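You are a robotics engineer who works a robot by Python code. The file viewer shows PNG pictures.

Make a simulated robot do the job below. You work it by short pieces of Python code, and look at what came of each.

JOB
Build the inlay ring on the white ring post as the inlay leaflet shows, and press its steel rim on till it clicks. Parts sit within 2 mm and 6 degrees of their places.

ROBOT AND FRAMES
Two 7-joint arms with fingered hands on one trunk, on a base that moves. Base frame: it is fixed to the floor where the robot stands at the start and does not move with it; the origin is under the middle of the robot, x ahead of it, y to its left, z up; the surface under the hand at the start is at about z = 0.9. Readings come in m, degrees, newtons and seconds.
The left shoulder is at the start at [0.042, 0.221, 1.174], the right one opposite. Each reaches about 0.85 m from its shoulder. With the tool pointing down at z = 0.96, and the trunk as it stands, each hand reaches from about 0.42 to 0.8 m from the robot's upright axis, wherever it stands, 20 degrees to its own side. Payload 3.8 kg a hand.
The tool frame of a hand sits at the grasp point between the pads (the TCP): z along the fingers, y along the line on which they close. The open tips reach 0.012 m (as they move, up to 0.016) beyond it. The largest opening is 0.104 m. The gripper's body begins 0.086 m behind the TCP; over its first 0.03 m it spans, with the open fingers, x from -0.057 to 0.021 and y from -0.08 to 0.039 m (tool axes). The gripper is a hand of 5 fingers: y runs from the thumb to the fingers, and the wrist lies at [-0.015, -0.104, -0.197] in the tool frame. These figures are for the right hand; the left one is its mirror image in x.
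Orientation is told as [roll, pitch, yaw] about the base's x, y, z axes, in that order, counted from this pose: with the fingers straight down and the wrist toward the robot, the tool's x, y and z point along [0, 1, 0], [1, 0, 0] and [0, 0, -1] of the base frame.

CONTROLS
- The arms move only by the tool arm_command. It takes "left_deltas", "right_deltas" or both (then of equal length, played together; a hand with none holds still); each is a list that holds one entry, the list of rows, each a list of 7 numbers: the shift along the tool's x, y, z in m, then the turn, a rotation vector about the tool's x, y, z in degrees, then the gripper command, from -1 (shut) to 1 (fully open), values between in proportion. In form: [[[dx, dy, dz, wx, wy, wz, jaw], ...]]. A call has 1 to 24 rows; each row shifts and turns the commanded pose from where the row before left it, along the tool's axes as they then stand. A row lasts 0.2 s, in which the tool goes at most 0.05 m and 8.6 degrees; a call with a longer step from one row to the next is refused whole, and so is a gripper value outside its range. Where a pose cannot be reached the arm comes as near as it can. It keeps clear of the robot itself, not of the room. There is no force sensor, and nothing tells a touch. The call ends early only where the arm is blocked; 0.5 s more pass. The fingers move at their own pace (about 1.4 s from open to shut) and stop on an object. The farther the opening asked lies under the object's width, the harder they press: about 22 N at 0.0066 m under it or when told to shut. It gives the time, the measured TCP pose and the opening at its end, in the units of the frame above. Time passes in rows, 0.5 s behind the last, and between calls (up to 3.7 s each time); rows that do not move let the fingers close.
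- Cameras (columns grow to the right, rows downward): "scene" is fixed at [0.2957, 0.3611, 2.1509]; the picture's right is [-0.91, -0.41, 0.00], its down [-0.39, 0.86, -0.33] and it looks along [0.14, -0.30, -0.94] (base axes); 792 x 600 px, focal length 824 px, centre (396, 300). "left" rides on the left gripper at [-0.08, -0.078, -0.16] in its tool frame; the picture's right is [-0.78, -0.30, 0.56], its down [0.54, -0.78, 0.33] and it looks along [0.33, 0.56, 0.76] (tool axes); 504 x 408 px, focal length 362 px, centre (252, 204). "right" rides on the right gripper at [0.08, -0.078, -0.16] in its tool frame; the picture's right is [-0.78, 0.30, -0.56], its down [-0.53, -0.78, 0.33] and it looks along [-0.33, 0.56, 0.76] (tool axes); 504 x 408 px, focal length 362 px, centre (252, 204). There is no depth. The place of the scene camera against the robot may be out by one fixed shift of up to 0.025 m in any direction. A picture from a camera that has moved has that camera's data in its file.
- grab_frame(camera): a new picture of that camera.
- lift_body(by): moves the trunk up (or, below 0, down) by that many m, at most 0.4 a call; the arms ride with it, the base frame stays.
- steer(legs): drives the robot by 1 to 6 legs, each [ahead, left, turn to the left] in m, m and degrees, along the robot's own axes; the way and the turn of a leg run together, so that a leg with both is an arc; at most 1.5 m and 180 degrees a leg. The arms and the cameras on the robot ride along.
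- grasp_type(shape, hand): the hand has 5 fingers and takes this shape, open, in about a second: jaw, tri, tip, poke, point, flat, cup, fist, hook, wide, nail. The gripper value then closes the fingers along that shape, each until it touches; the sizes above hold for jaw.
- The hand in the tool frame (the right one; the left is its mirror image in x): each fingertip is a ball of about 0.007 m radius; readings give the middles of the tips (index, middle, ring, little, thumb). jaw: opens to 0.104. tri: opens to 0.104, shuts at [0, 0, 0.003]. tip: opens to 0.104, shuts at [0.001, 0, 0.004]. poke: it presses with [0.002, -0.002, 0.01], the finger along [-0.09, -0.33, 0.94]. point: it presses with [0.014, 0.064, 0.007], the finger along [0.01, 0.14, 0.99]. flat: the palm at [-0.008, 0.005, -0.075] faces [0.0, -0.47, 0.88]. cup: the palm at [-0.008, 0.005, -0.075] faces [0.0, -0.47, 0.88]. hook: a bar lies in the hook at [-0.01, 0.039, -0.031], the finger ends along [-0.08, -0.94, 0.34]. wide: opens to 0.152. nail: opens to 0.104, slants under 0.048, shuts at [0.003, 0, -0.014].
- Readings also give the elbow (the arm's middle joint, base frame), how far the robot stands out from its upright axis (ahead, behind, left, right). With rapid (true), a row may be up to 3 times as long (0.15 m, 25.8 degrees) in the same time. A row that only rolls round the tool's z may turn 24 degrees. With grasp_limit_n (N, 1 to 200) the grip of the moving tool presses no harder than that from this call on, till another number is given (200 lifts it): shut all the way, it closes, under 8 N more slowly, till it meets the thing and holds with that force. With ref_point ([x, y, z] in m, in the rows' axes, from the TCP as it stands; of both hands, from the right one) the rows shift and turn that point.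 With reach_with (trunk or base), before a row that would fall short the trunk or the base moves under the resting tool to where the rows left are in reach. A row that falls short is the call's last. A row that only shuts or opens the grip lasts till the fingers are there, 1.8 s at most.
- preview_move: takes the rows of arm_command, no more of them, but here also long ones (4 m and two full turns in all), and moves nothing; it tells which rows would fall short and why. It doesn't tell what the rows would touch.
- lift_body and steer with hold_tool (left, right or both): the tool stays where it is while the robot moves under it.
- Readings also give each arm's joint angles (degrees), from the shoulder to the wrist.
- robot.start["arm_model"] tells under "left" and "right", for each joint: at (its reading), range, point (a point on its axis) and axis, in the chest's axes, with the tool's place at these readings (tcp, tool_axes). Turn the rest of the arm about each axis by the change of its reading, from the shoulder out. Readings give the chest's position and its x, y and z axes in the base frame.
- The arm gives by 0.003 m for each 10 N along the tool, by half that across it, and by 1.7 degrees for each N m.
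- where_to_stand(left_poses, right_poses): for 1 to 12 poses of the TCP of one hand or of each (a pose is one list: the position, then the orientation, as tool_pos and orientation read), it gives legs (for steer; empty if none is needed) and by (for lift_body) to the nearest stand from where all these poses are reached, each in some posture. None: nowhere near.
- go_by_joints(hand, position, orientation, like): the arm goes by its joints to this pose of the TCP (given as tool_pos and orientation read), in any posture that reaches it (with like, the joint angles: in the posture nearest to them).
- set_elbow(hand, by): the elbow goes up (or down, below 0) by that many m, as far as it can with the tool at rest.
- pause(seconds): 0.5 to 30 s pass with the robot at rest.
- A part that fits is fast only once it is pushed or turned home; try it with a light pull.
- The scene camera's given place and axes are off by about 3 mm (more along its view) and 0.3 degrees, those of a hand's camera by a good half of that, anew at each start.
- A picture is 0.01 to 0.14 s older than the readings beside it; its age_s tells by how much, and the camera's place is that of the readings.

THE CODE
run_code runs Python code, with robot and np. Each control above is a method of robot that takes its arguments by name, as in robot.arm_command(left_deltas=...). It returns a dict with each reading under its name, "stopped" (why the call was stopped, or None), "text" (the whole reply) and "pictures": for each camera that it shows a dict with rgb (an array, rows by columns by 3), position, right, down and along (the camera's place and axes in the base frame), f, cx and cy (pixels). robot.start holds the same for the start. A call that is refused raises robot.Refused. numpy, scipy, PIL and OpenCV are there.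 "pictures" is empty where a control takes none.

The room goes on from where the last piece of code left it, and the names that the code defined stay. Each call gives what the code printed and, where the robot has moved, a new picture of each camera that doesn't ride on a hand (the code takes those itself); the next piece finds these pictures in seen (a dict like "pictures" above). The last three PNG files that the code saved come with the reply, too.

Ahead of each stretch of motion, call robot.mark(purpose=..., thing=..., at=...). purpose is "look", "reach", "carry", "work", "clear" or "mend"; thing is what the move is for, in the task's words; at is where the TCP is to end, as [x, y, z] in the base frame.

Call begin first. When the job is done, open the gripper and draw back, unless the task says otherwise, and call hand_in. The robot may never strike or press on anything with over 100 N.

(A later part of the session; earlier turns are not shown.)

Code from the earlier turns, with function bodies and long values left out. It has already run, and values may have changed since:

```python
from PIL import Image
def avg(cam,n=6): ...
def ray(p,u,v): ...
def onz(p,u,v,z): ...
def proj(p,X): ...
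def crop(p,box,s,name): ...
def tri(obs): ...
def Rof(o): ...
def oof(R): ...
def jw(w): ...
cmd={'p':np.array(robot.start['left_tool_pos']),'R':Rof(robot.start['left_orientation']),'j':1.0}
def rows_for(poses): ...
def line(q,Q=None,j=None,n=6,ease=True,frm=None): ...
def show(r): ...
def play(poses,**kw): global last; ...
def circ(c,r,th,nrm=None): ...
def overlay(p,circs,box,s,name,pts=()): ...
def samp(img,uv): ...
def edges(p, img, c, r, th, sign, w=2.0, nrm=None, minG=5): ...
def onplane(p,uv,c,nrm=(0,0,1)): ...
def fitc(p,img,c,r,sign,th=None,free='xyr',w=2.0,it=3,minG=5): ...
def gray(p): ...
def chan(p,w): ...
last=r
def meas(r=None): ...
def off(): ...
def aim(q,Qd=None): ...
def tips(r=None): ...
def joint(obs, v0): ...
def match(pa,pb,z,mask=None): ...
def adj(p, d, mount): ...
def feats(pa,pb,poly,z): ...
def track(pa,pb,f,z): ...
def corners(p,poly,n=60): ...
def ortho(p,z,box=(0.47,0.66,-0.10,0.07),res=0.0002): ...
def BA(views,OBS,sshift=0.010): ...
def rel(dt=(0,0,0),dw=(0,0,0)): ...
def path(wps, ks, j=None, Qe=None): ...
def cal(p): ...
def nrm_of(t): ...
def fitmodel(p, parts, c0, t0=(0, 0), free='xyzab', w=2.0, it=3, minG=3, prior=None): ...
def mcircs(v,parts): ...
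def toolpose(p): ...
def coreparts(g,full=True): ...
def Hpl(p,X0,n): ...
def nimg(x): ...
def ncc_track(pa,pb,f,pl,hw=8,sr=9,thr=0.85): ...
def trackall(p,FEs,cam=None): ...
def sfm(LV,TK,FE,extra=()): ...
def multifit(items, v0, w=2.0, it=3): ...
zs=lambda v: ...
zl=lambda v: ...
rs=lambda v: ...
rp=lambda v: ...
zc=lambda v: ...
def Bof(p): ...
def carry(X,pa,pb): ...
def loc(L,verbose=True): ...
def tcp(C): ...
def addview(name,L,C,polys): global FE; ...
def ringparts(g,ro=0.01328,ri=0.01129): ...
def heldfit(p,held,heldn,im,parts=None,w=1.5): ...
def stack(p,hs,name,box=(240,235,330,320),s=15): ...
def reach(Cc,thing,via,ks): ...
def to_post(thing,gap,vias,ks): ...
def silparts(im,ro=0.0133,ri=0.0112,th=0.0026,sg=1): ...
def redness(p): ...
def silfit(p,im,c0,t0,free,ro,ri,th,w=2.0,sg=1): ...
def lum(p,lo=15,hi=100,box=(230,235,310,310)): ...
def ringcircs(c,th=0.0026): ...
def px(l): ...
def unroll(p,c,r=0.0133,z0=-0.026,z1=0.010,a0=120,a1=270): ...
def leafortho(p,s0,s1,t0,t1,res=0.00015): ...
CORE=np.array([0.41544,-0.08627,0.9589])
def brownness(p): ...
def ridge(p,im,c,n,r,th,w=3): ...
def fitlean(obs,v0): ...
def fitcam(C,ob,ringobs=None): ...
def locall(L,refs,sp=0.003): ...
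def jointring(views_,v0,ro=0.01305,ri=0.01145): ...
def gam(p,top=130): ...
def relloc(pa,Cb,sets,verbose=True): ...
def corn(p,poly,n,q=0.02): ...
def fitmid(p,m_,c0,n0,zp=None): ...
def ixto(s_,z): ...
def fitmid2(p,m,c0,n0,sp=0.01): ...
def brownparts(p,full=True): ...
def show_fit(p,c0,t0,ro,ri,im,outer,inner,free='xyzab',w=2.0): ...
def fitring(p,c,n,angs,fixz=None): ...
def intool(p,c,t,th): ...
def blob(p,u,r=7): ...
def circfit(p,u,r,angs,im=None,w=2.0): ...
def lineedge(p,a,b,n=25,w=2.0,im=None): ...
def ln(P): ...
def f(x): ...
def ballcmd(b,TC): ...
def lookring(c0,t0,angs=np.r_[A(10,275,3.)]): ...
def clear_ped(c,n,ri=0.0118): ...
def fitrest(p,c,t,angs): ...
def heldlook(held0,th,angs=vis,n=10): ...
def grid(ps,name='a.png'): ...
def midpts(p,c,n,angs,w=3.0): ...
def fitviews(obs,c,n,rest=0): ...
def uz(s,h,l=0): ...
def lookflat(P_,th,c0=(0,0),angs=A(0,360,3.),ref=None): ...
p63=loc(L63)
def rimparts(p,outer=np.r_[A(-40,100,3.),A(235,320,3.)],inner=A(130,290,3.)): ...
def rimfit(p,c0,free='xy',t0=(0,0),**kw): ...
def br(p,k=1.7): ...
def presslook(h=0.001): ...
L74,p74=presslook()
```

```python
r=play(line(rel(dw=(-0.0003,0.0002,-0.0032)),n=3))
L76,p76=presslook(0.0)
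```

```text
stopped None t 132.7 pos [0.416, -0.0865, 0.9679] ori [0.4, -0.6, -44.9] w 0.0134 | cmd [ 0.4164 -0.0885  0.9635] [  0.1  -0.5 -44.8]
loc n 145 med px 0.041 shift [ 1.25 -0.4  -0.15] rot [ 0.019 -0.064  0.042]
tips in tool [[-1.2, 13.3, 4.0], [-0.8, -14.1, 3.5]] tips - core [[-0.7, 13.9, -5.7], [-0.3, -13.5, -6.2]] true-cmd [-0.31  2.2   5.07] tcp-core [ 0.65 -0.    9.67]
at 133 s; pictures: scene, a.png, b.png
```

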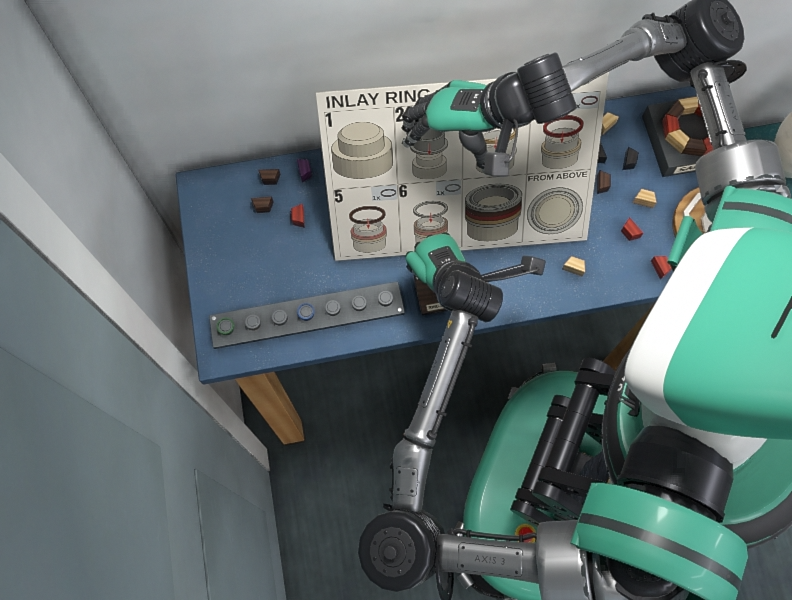

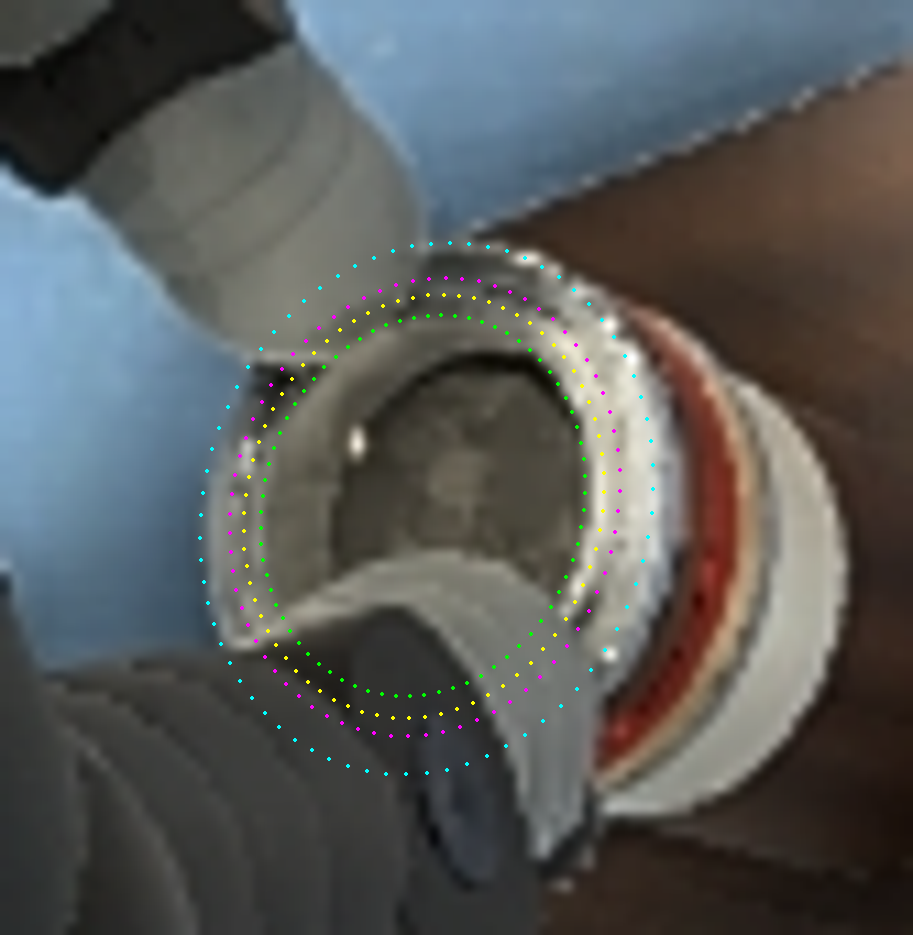

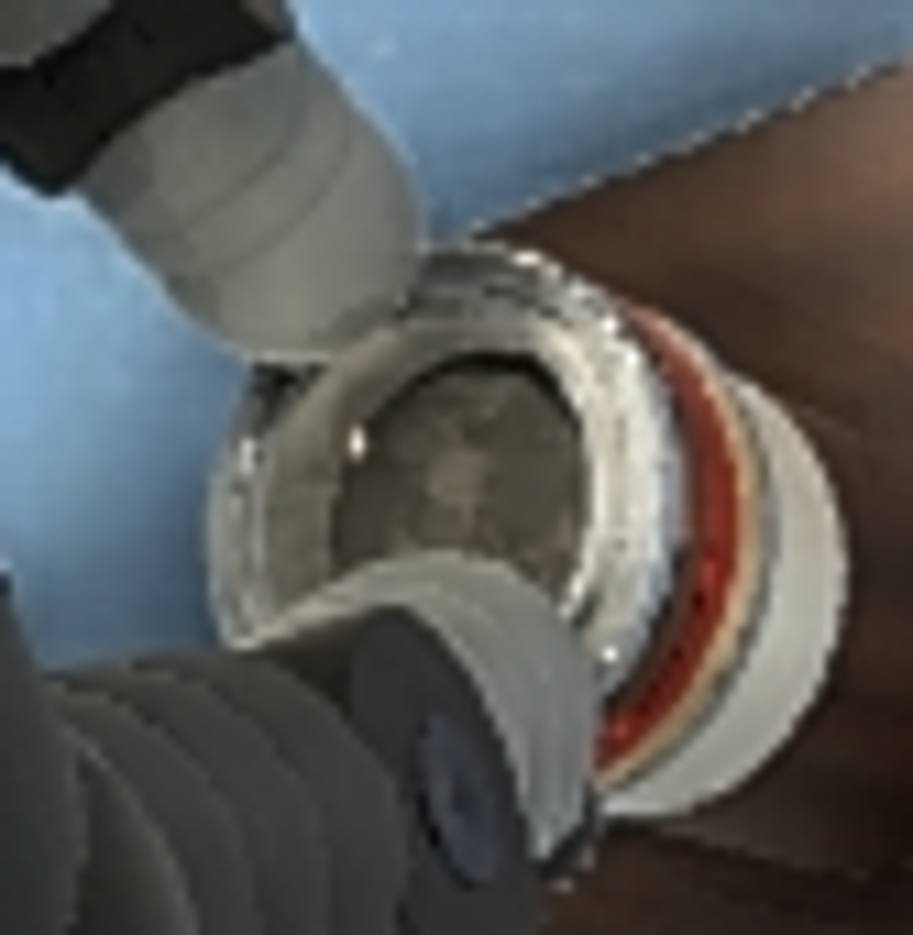

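```python
pt,Rt=tcp(p74);TCp=np.array([-0.0006,0.00235,-0.0021])
g_=CORE-Rt@np.array([-0.0006,0.0006,0.0023]);q=g_-TCp;p0=cmd['p'].copy();R=cmd['R'];j=cmd['j']
robot.mark(purpose="reach",thing="steel rim",at=g_.round(4).tolist())
top=np.array([p0[0],p0[1],0.9752])
ps=line(top,n=4)+[(top,R,j),(top,R,jw(0.035))]+line(q,j=jw(0.035),n=4,frm=(top,R,jw(0.035)))
r=play(ps)
L77,p77=presslook(0.0)
pt,Rt=tcp(p77);print('rim top in tool',(Rt.T@(CORE-pt)*1000).round(2))
```

```text
stopped None t 135.4 pos [0.4153, -0.0858, 0.9611] ori [0.2, -0.2, -44.9] w 0.0364 | cmd [ 0.416  -0.0878  0.9633] [  0.1  -0.5 -44.8]
loc n 142 med px 0.047 shift [ 1.2  -0.29 -0.76] rot [-0.107 -0.014  0.044]
tips in tool [[1.0, 24.9, 3.6], [0.5, -24.7, 2.1]] tips - core [[2.2, 24.0, 1.7], [1.7, -25.6, 0.2]] true-cmd [-0.38  2.99 -2.51] tcp-core [0.21 1.49 1.89]
rim top in tool [-1.21  0.9   1.89]
at 135 s; pictures: scene, a.png, b.png
```

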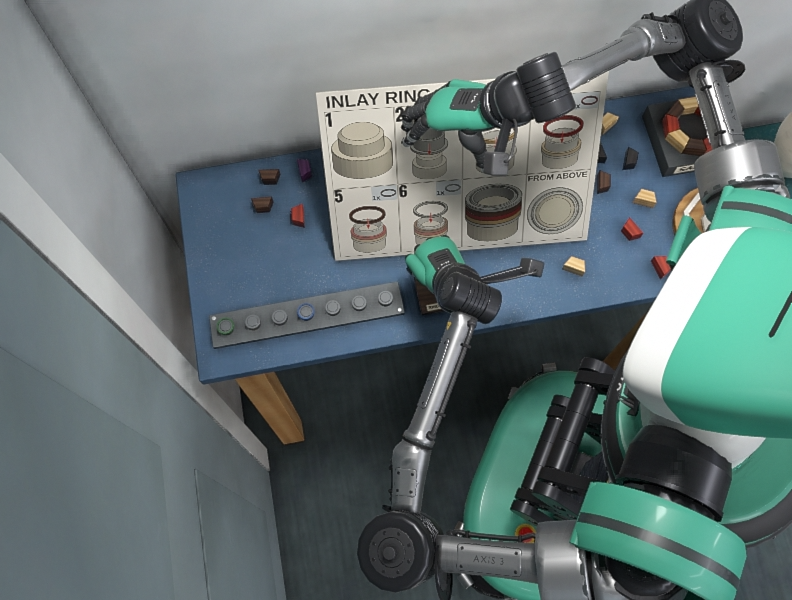

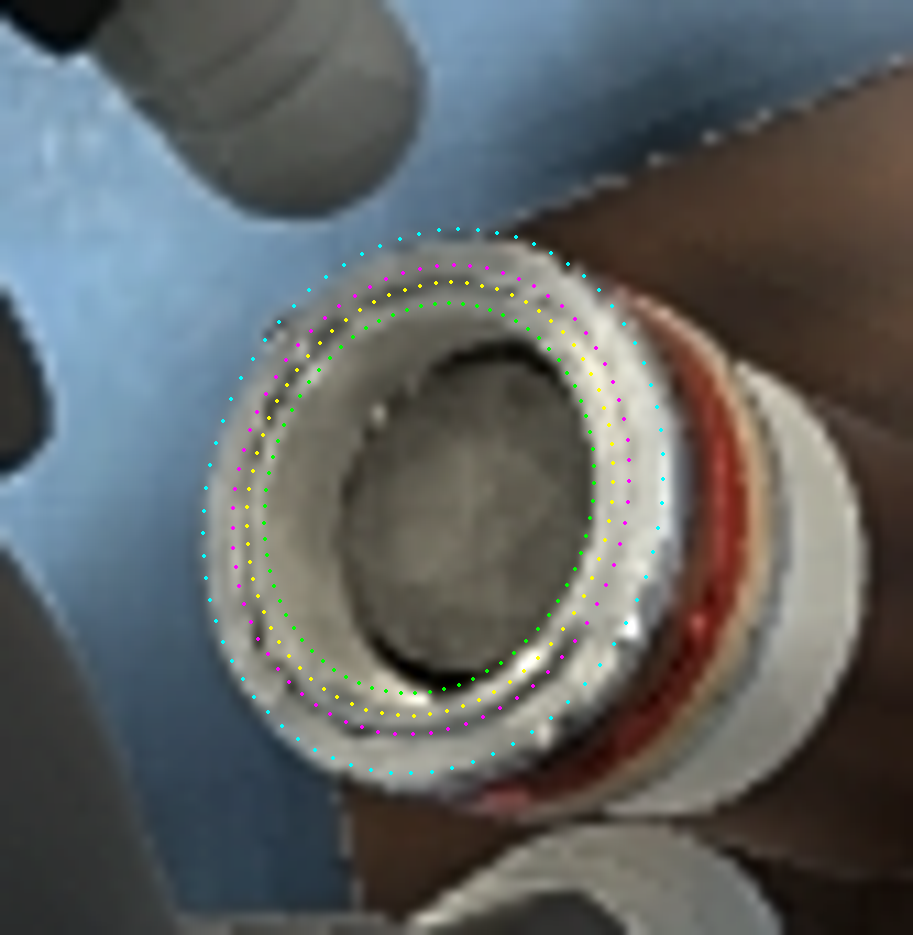

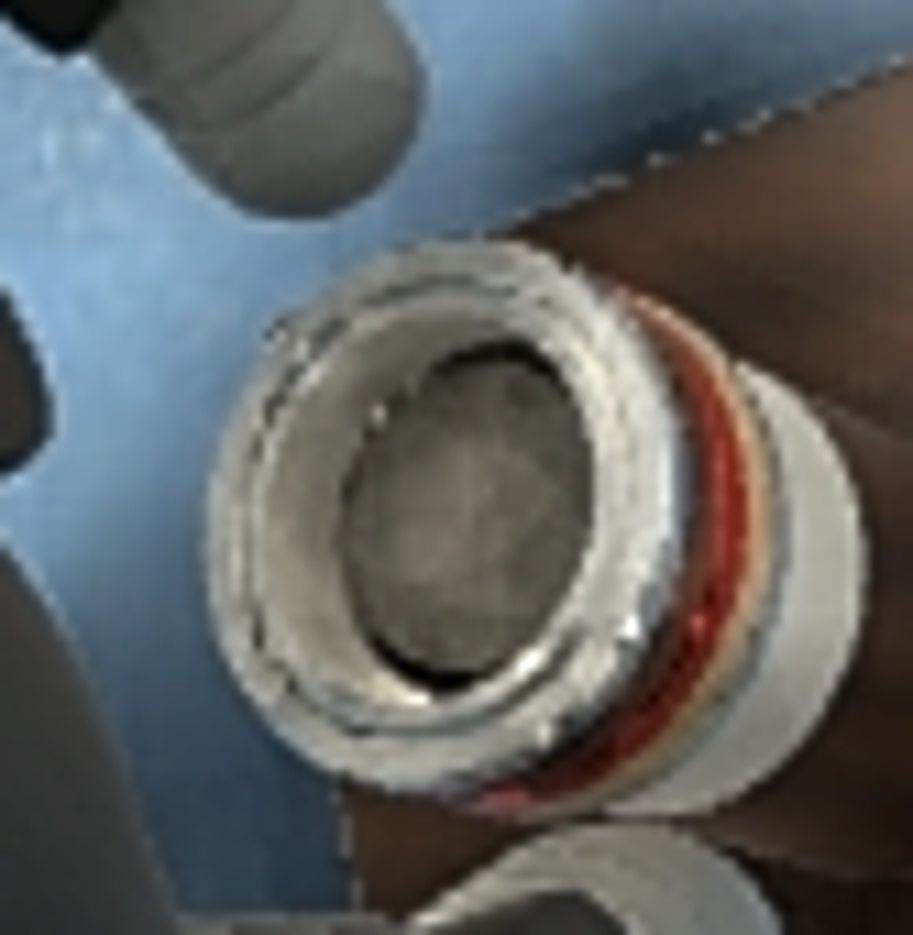

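```python
q=cmd['p'].copy();R=cmd['R'];qpull=q.copy()
robot.mark(purpose="work",thing="steel rim",at=(q+[-0.0004,0.003,0.0005]).round(4).tolist())
r=play([(q,R,jw(0.0310)),(q,R,jw(0.0278)),(q,R,jw(0.0245))],grasp_limit_n=2.5)
L78=avg('left',10);p78=loc(L78);print(tips()[0]*1000,(tcp(p78)[0]-CORE)*1000)
r=play(line(rel(dw=(0,0,0.0032)),n=4))
L79=avg('left',12);p79=loc(L79);print(tips()[0]*1000,(tcp(p79)[0]-CORE)*1000)
dz=tcp(p79)[0][2]-tcp(p78)[0][2];print(dz)
C2=CORE+[0,0.0003,0];box=(232,232,322,312)
ims=[]
for p,h in((p78,0),(p79,dz)):
    overlay(br(p),[(C2+[0,0,h],0.01311),(C2+[0,0,h],0.0094),(np.array([0.41532,-0.08624,0.9467]),0.0133)],box,9,'t.png');ims.append(np.array(Image.open('t.png')))
Image.fromarray(np.hstack(ims)).save('a.png')
ims=[]
for p in (p78,p79): crop(br(p),box,9,'t.png');ims.append(np.array(Image.open('t.png')))
Image.fromarray(np.hstack(ims)).save('b.png')
Image.fromarray(np.hstack([unroll(p78,C2),unroll(p79,C2)])).save('c.png')
```

```text
stopped None t 137.3 pos [0.4155, -0.0857, 0.9612] ori [0.2, -0.2, -44.9] w 0.0256 | cmd [ 0.416  -0.0878  0.9633] [  0.1  -0.5 -44.8]
loc n 140 med px 0.051 shift [ 1.29 -0.31 -0.82] rot [-0.108 -0.025  0.042]
[[  0.3  20.2   4.4]
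 [ -0.4 -18.8   2.3]] [0.39282514 1.51798464 1.99345701]
stopped None t 138.3 pos [0.4145, -0.0867, 0.9637] ori [0.2, -0.2, -44.9] w 0.0222 | cmd [ 0.416  -0.0878  0.9665] [  0.1  -0.5 -44.8]
loc n 148 med px 0.044 shift [ 0.93  0.52 -1.72] rot [-0.015  0.026  0.   ]
[[  0.3  20.2   4.4]
 [ -0.4 -18.8   2.3]] [-0.24417955  0.94391811  4.81818635]
0.0028247293449144006
at 138 s; pictures: scene, t.png, b.png, c.png
```

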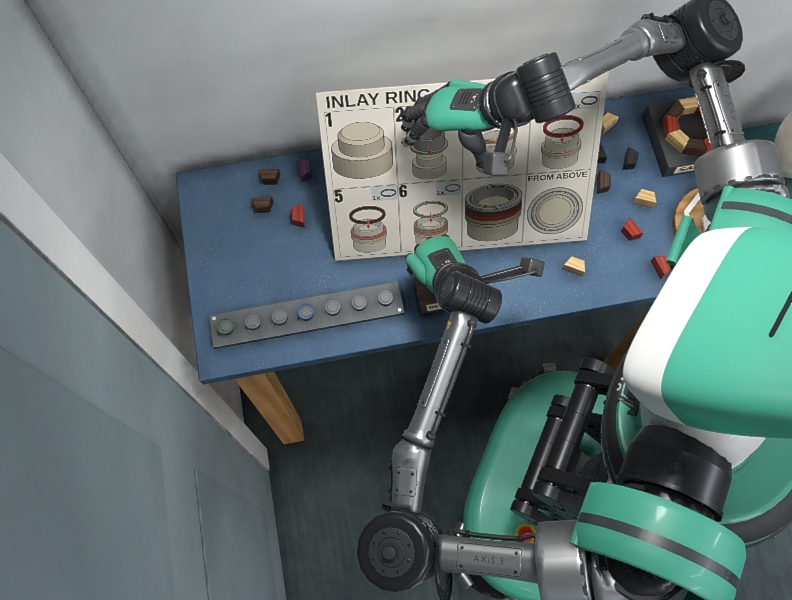

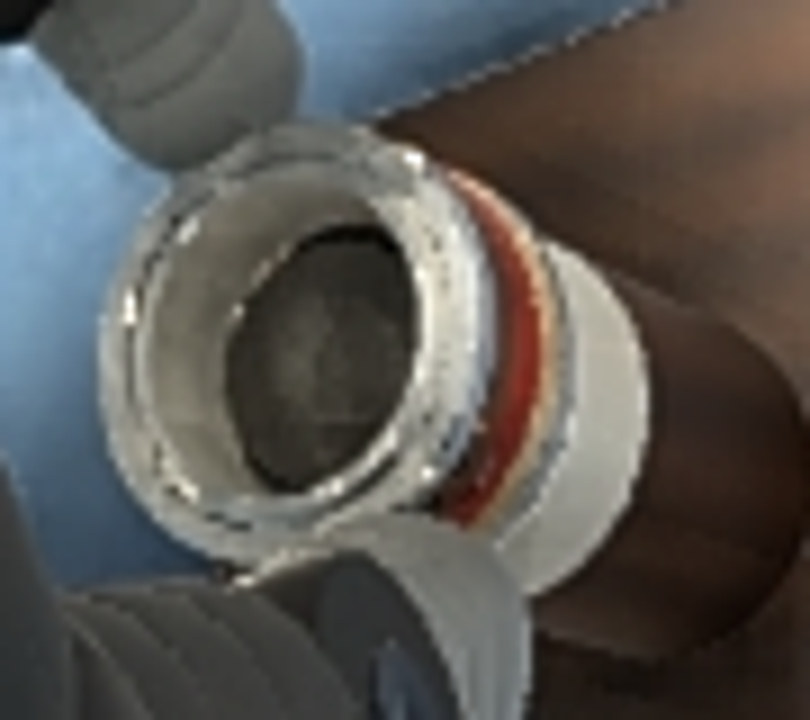

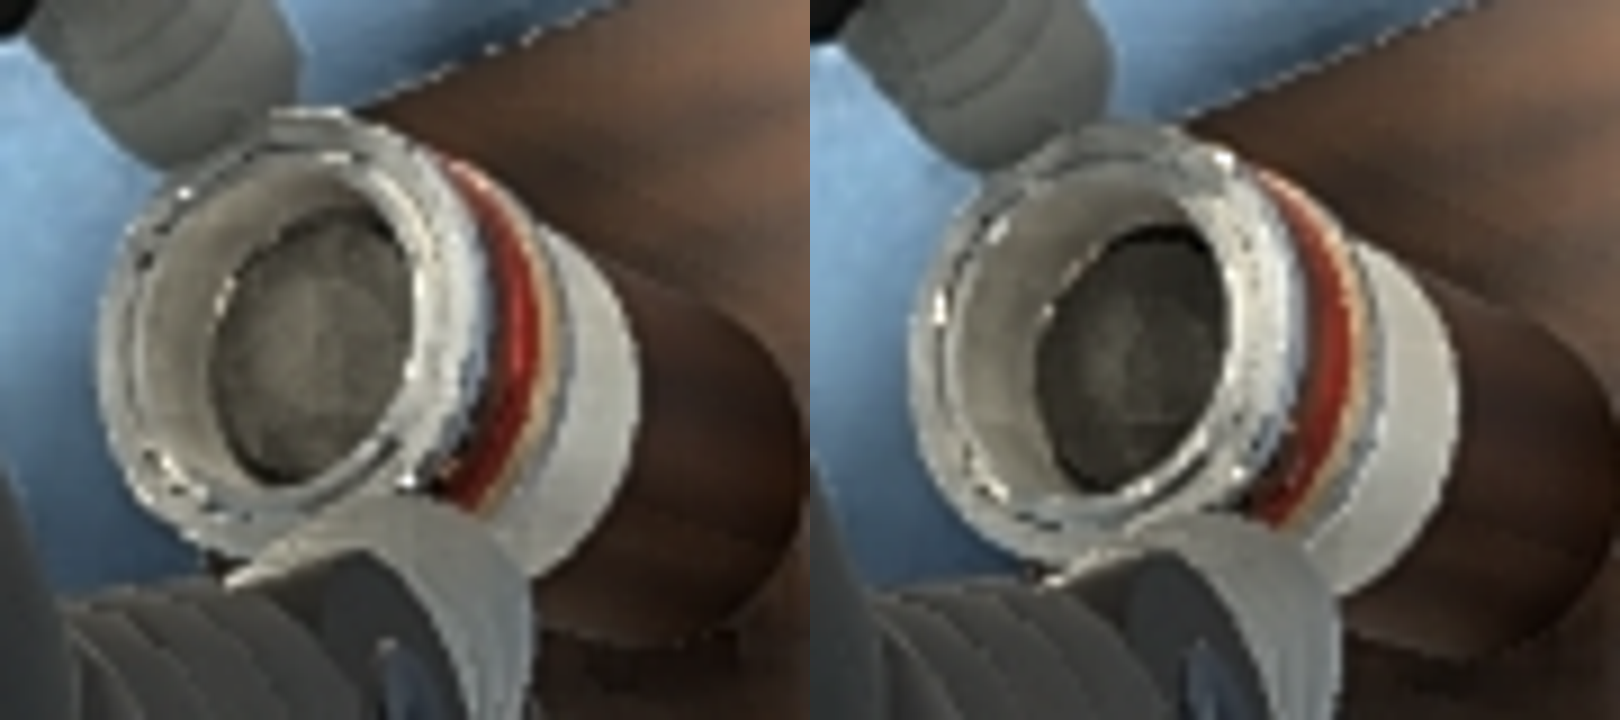

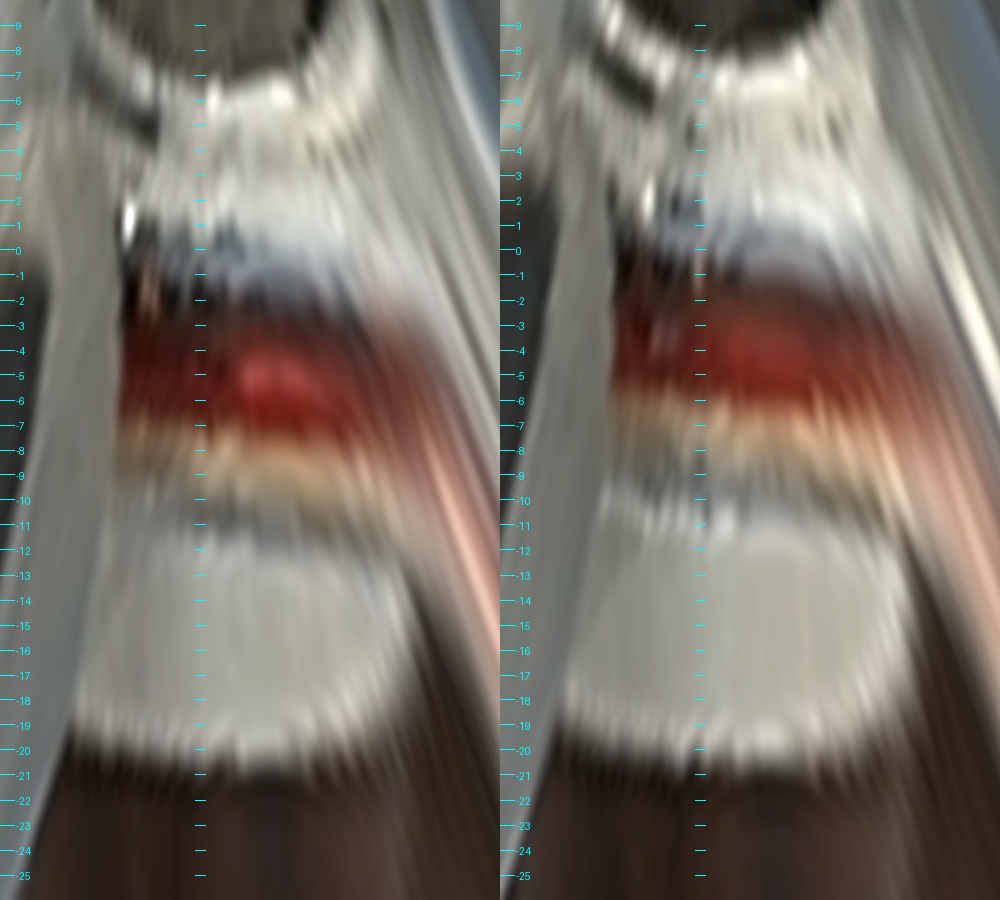

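```python
q=qpull+[-0.0001,-0.0003,-0.0001];R=cmd['R']
robot.mark(purpose="carry",thing="inlay ring",at=(q+[-0.0004,0.003,-0.0024]).round(4).tolist())
r=play(line(q,n=3))
up=q+[0.004,0.004,0.024]
robot.mark(purpose="clear",thing="inlay ring",at=up.round(4).tolist())
r=play([(q,R,jw(0.040))]+line(up,j=jw(0.050),n=3,frm=(q,R,jw(0.040))))
L80=avg('left',16);p80=loc(L80);pt,Rt=tcp(p80)
u=proj(p80,CORE).astype(int);box=(u[0]-36,u[1]-36,u[0]+48,u[1]+42)
overlay(br(p80),[(CORE,0.01311),(CORE,0.0113),(CORE,0.0094),(np.array([0.41532,-0.08624,0.9467]),0.0133)],box,11,'a.png')
crop(br(p80),box,11,'b.png')
Image.fromarray(np.hstack([unroll(p63,CORE),unroll(p77,CORE),unroll(p80,CORE)])).save('c.png')
```

```text
stopped None t 139.2 pos [0.415, -0.086, 0.9614] ori [0.3, -0.2, -44.9] w 0.0221 | cmd [ 0.4159 -0.0881  0.9632] [  0.1  -0.5 -44.8]
stopped None t 141.7 pos [0.4182, -0.0827, 0.9849] ori [0.2, -0.2, -44.9] w 0.048 | cmd [ 0.4199 -0.0841  0.9872] [  0.1  -0.5 -44.8]
loc n 142 med px 0.048 shift [ 1.1  -0.84 -1.34] rot [-0.005 -0.048 -0.022]
at 142 s; pictures: scene, a.png, b.png, c.png
```

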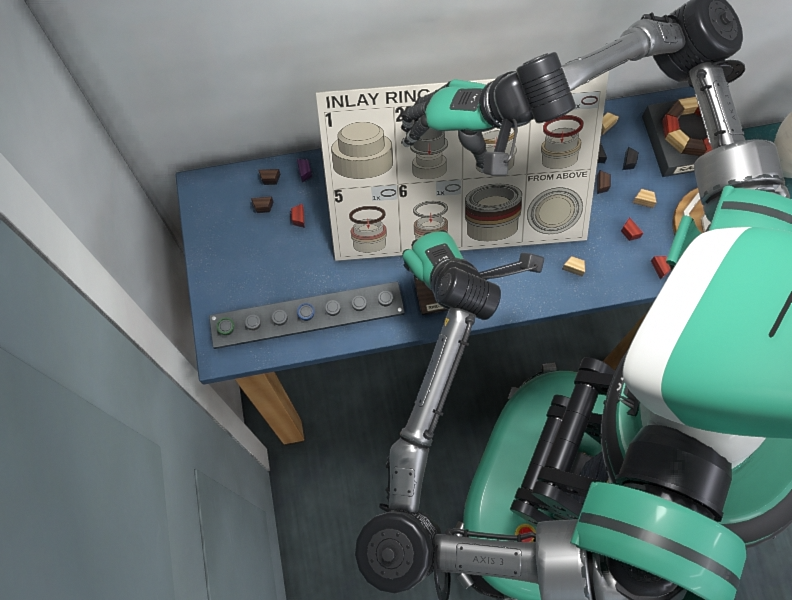

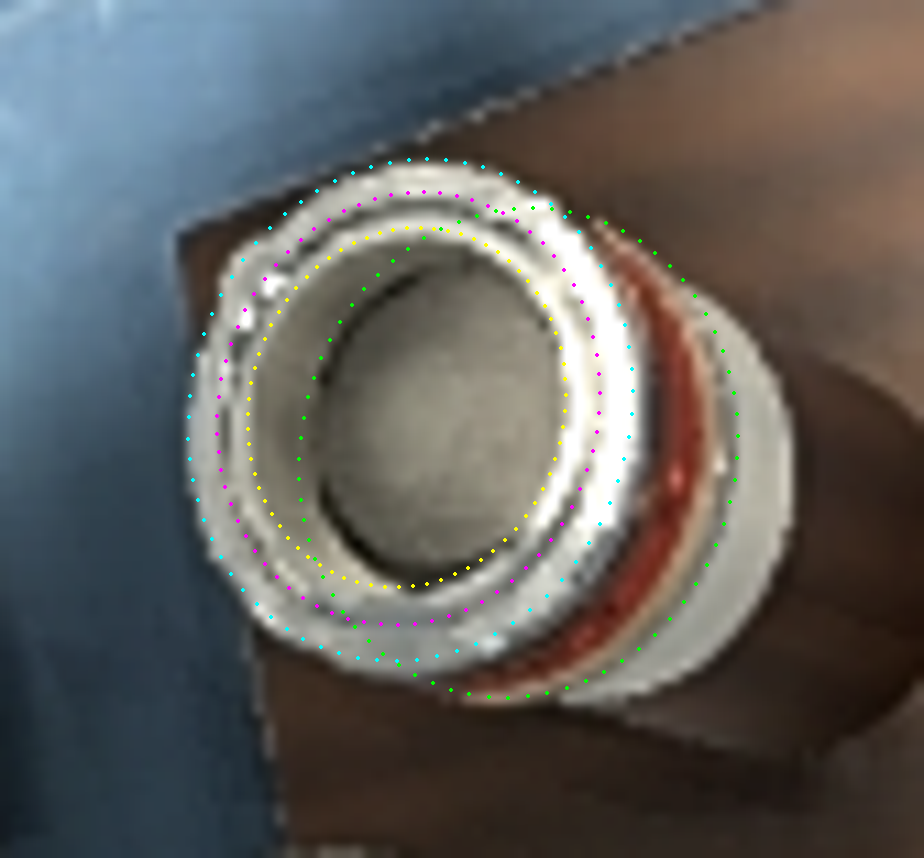

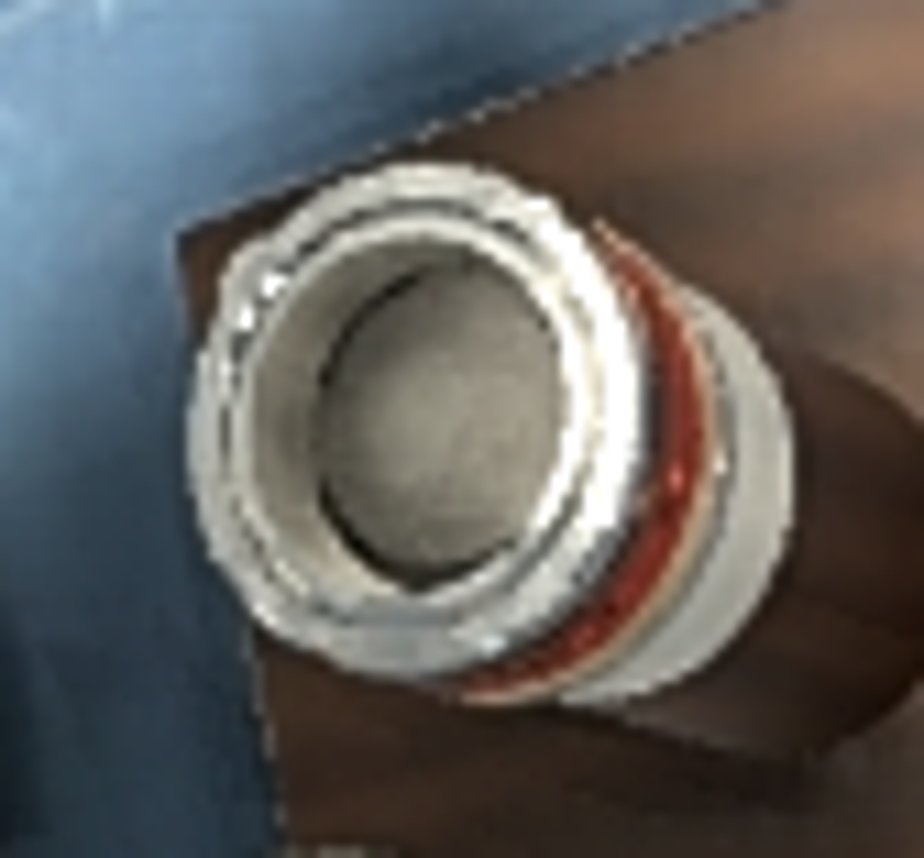

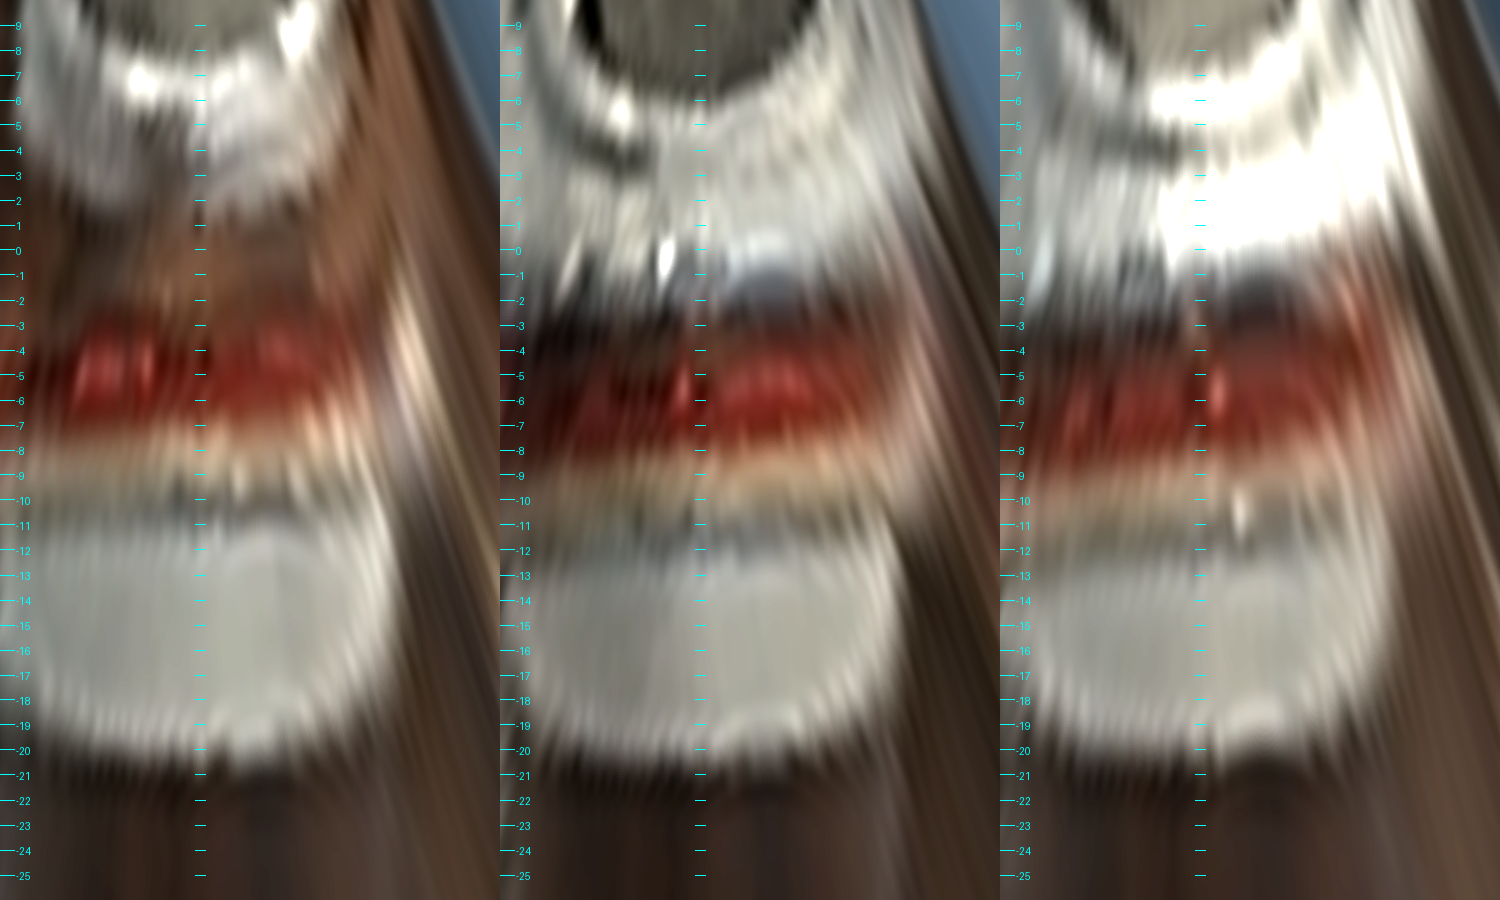

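```python
end=np.array([0.46,0.07,1.08])
robot.mark(purpose="clear",thing="inlay ring",at=end.tolist())
r=play(path([np.array([0.428,-0.045,1.025]),end],[2,7],j=[jw(0.06),1.0]))
S=avg('scene',10);Rr=avg('right',10);Lf=avg('left',10)
S0=robot.start['pictures']['scene']
u=proj(S,CORE).astype(int)
a=Image.fromarray(S0['rgb']).crop((170,70,720,400)).resize((825,495),Image.BICUBIC);b=Image.fromarray(S['rgb']).crop((170,70,720,400)).resize((825,495),Image.BICUBIC)
Image.fromarray(np.hstack([np.array(a),np.array(b)])).save('a.png')
Image.fromarray(Lf['rgb']).resize((1008,816),Image.BICUBIC).save('b.png')
u=proj(Lf,CORE).astype(int);print(u)
if 30<u[0]<470 and 30<u[1]<378: crop(br(Lf,1.4),(u[0]-30,u[1]-30,u[0]+40,u[1]+30),12,'c.png')
```

```text
stopped None t 143.4 pos [0.4582, 0.0717, 1.0787] ori [0.2, -0.3, -44.9] w 0.1021 | cmd [0.46 0.07 1.08] [  0.1  -0.5 -44.8]
[458 123]
at 143 s; pictures: scene, a.png, b.png, c.png
```

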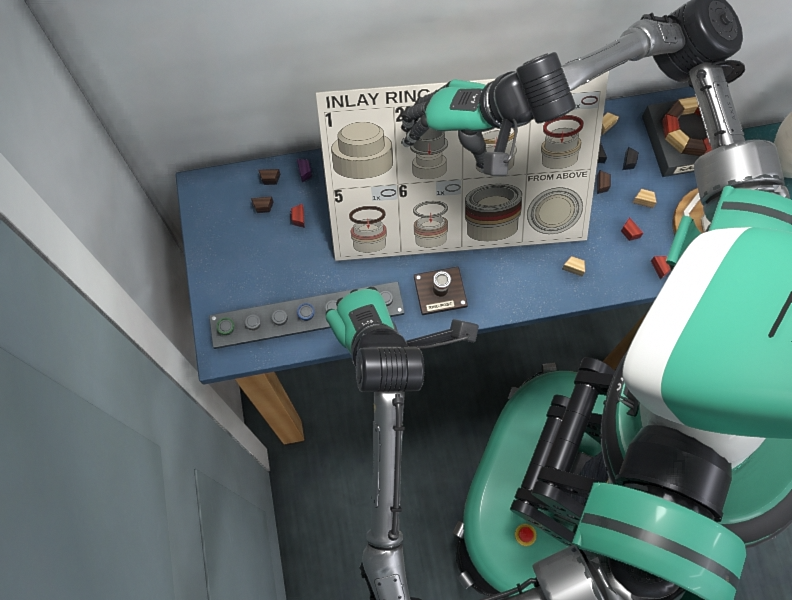

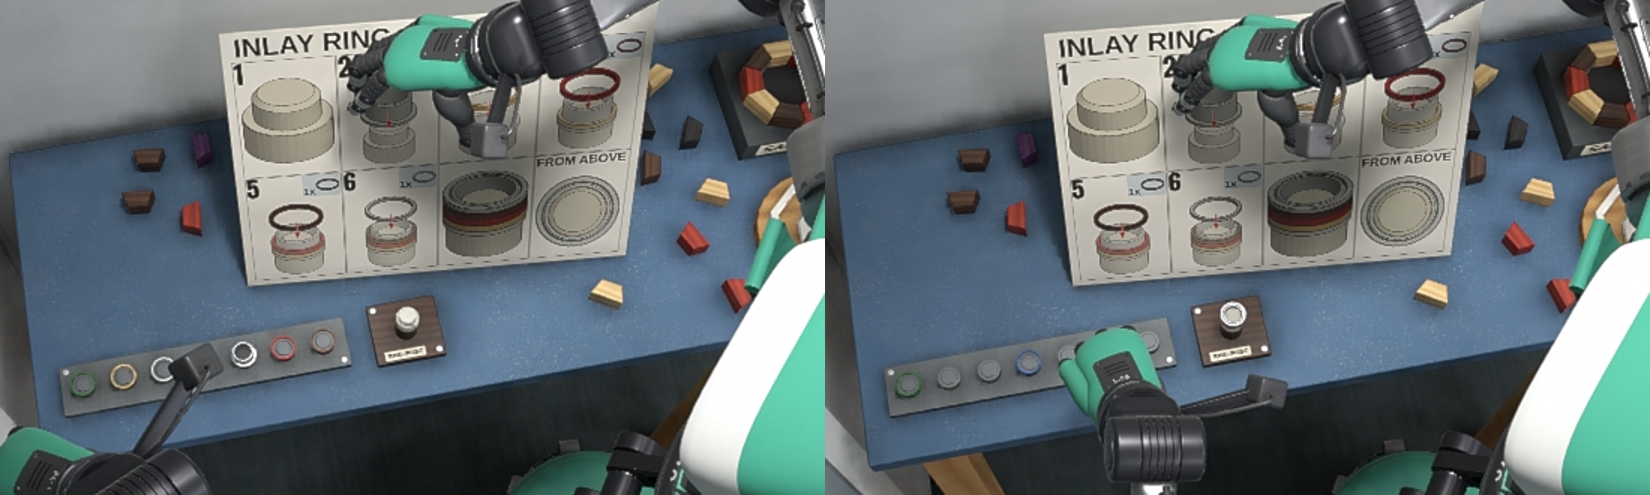

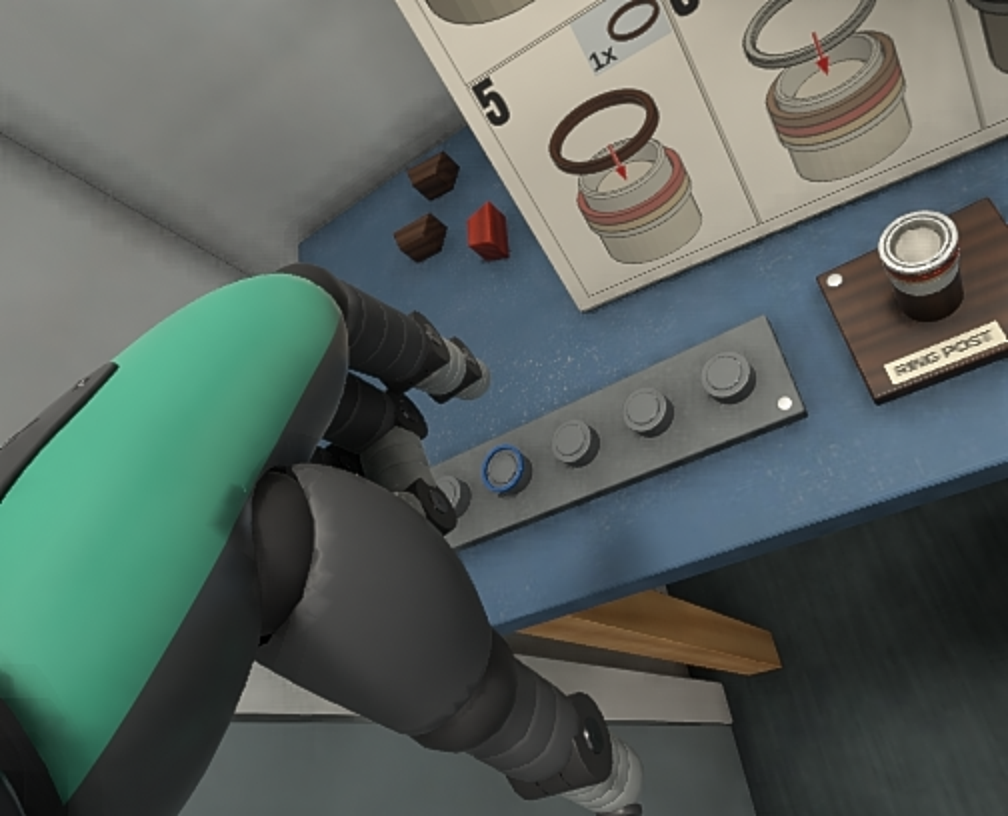

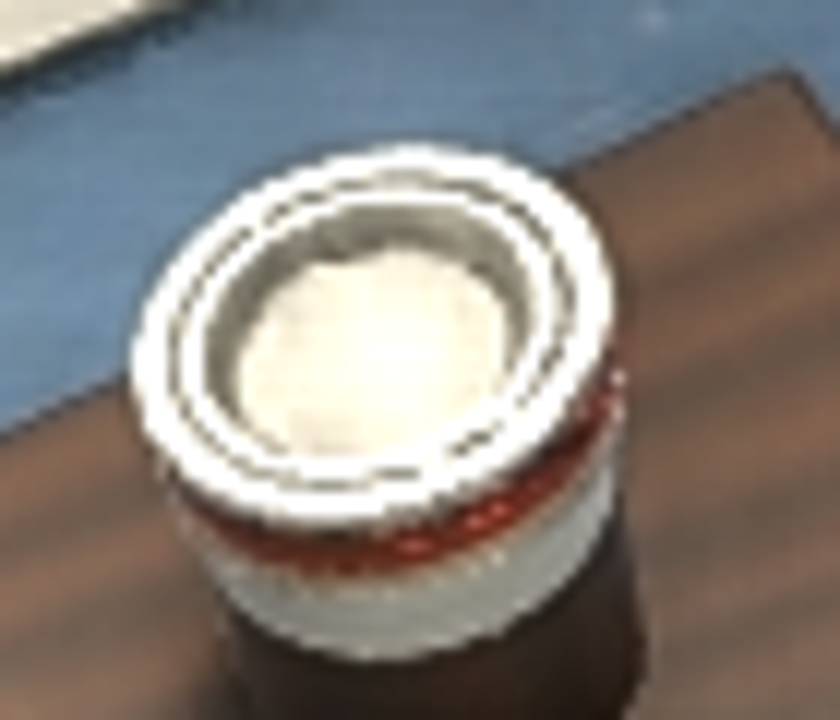

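Request:
hand_in()

```text
Handed in.
```

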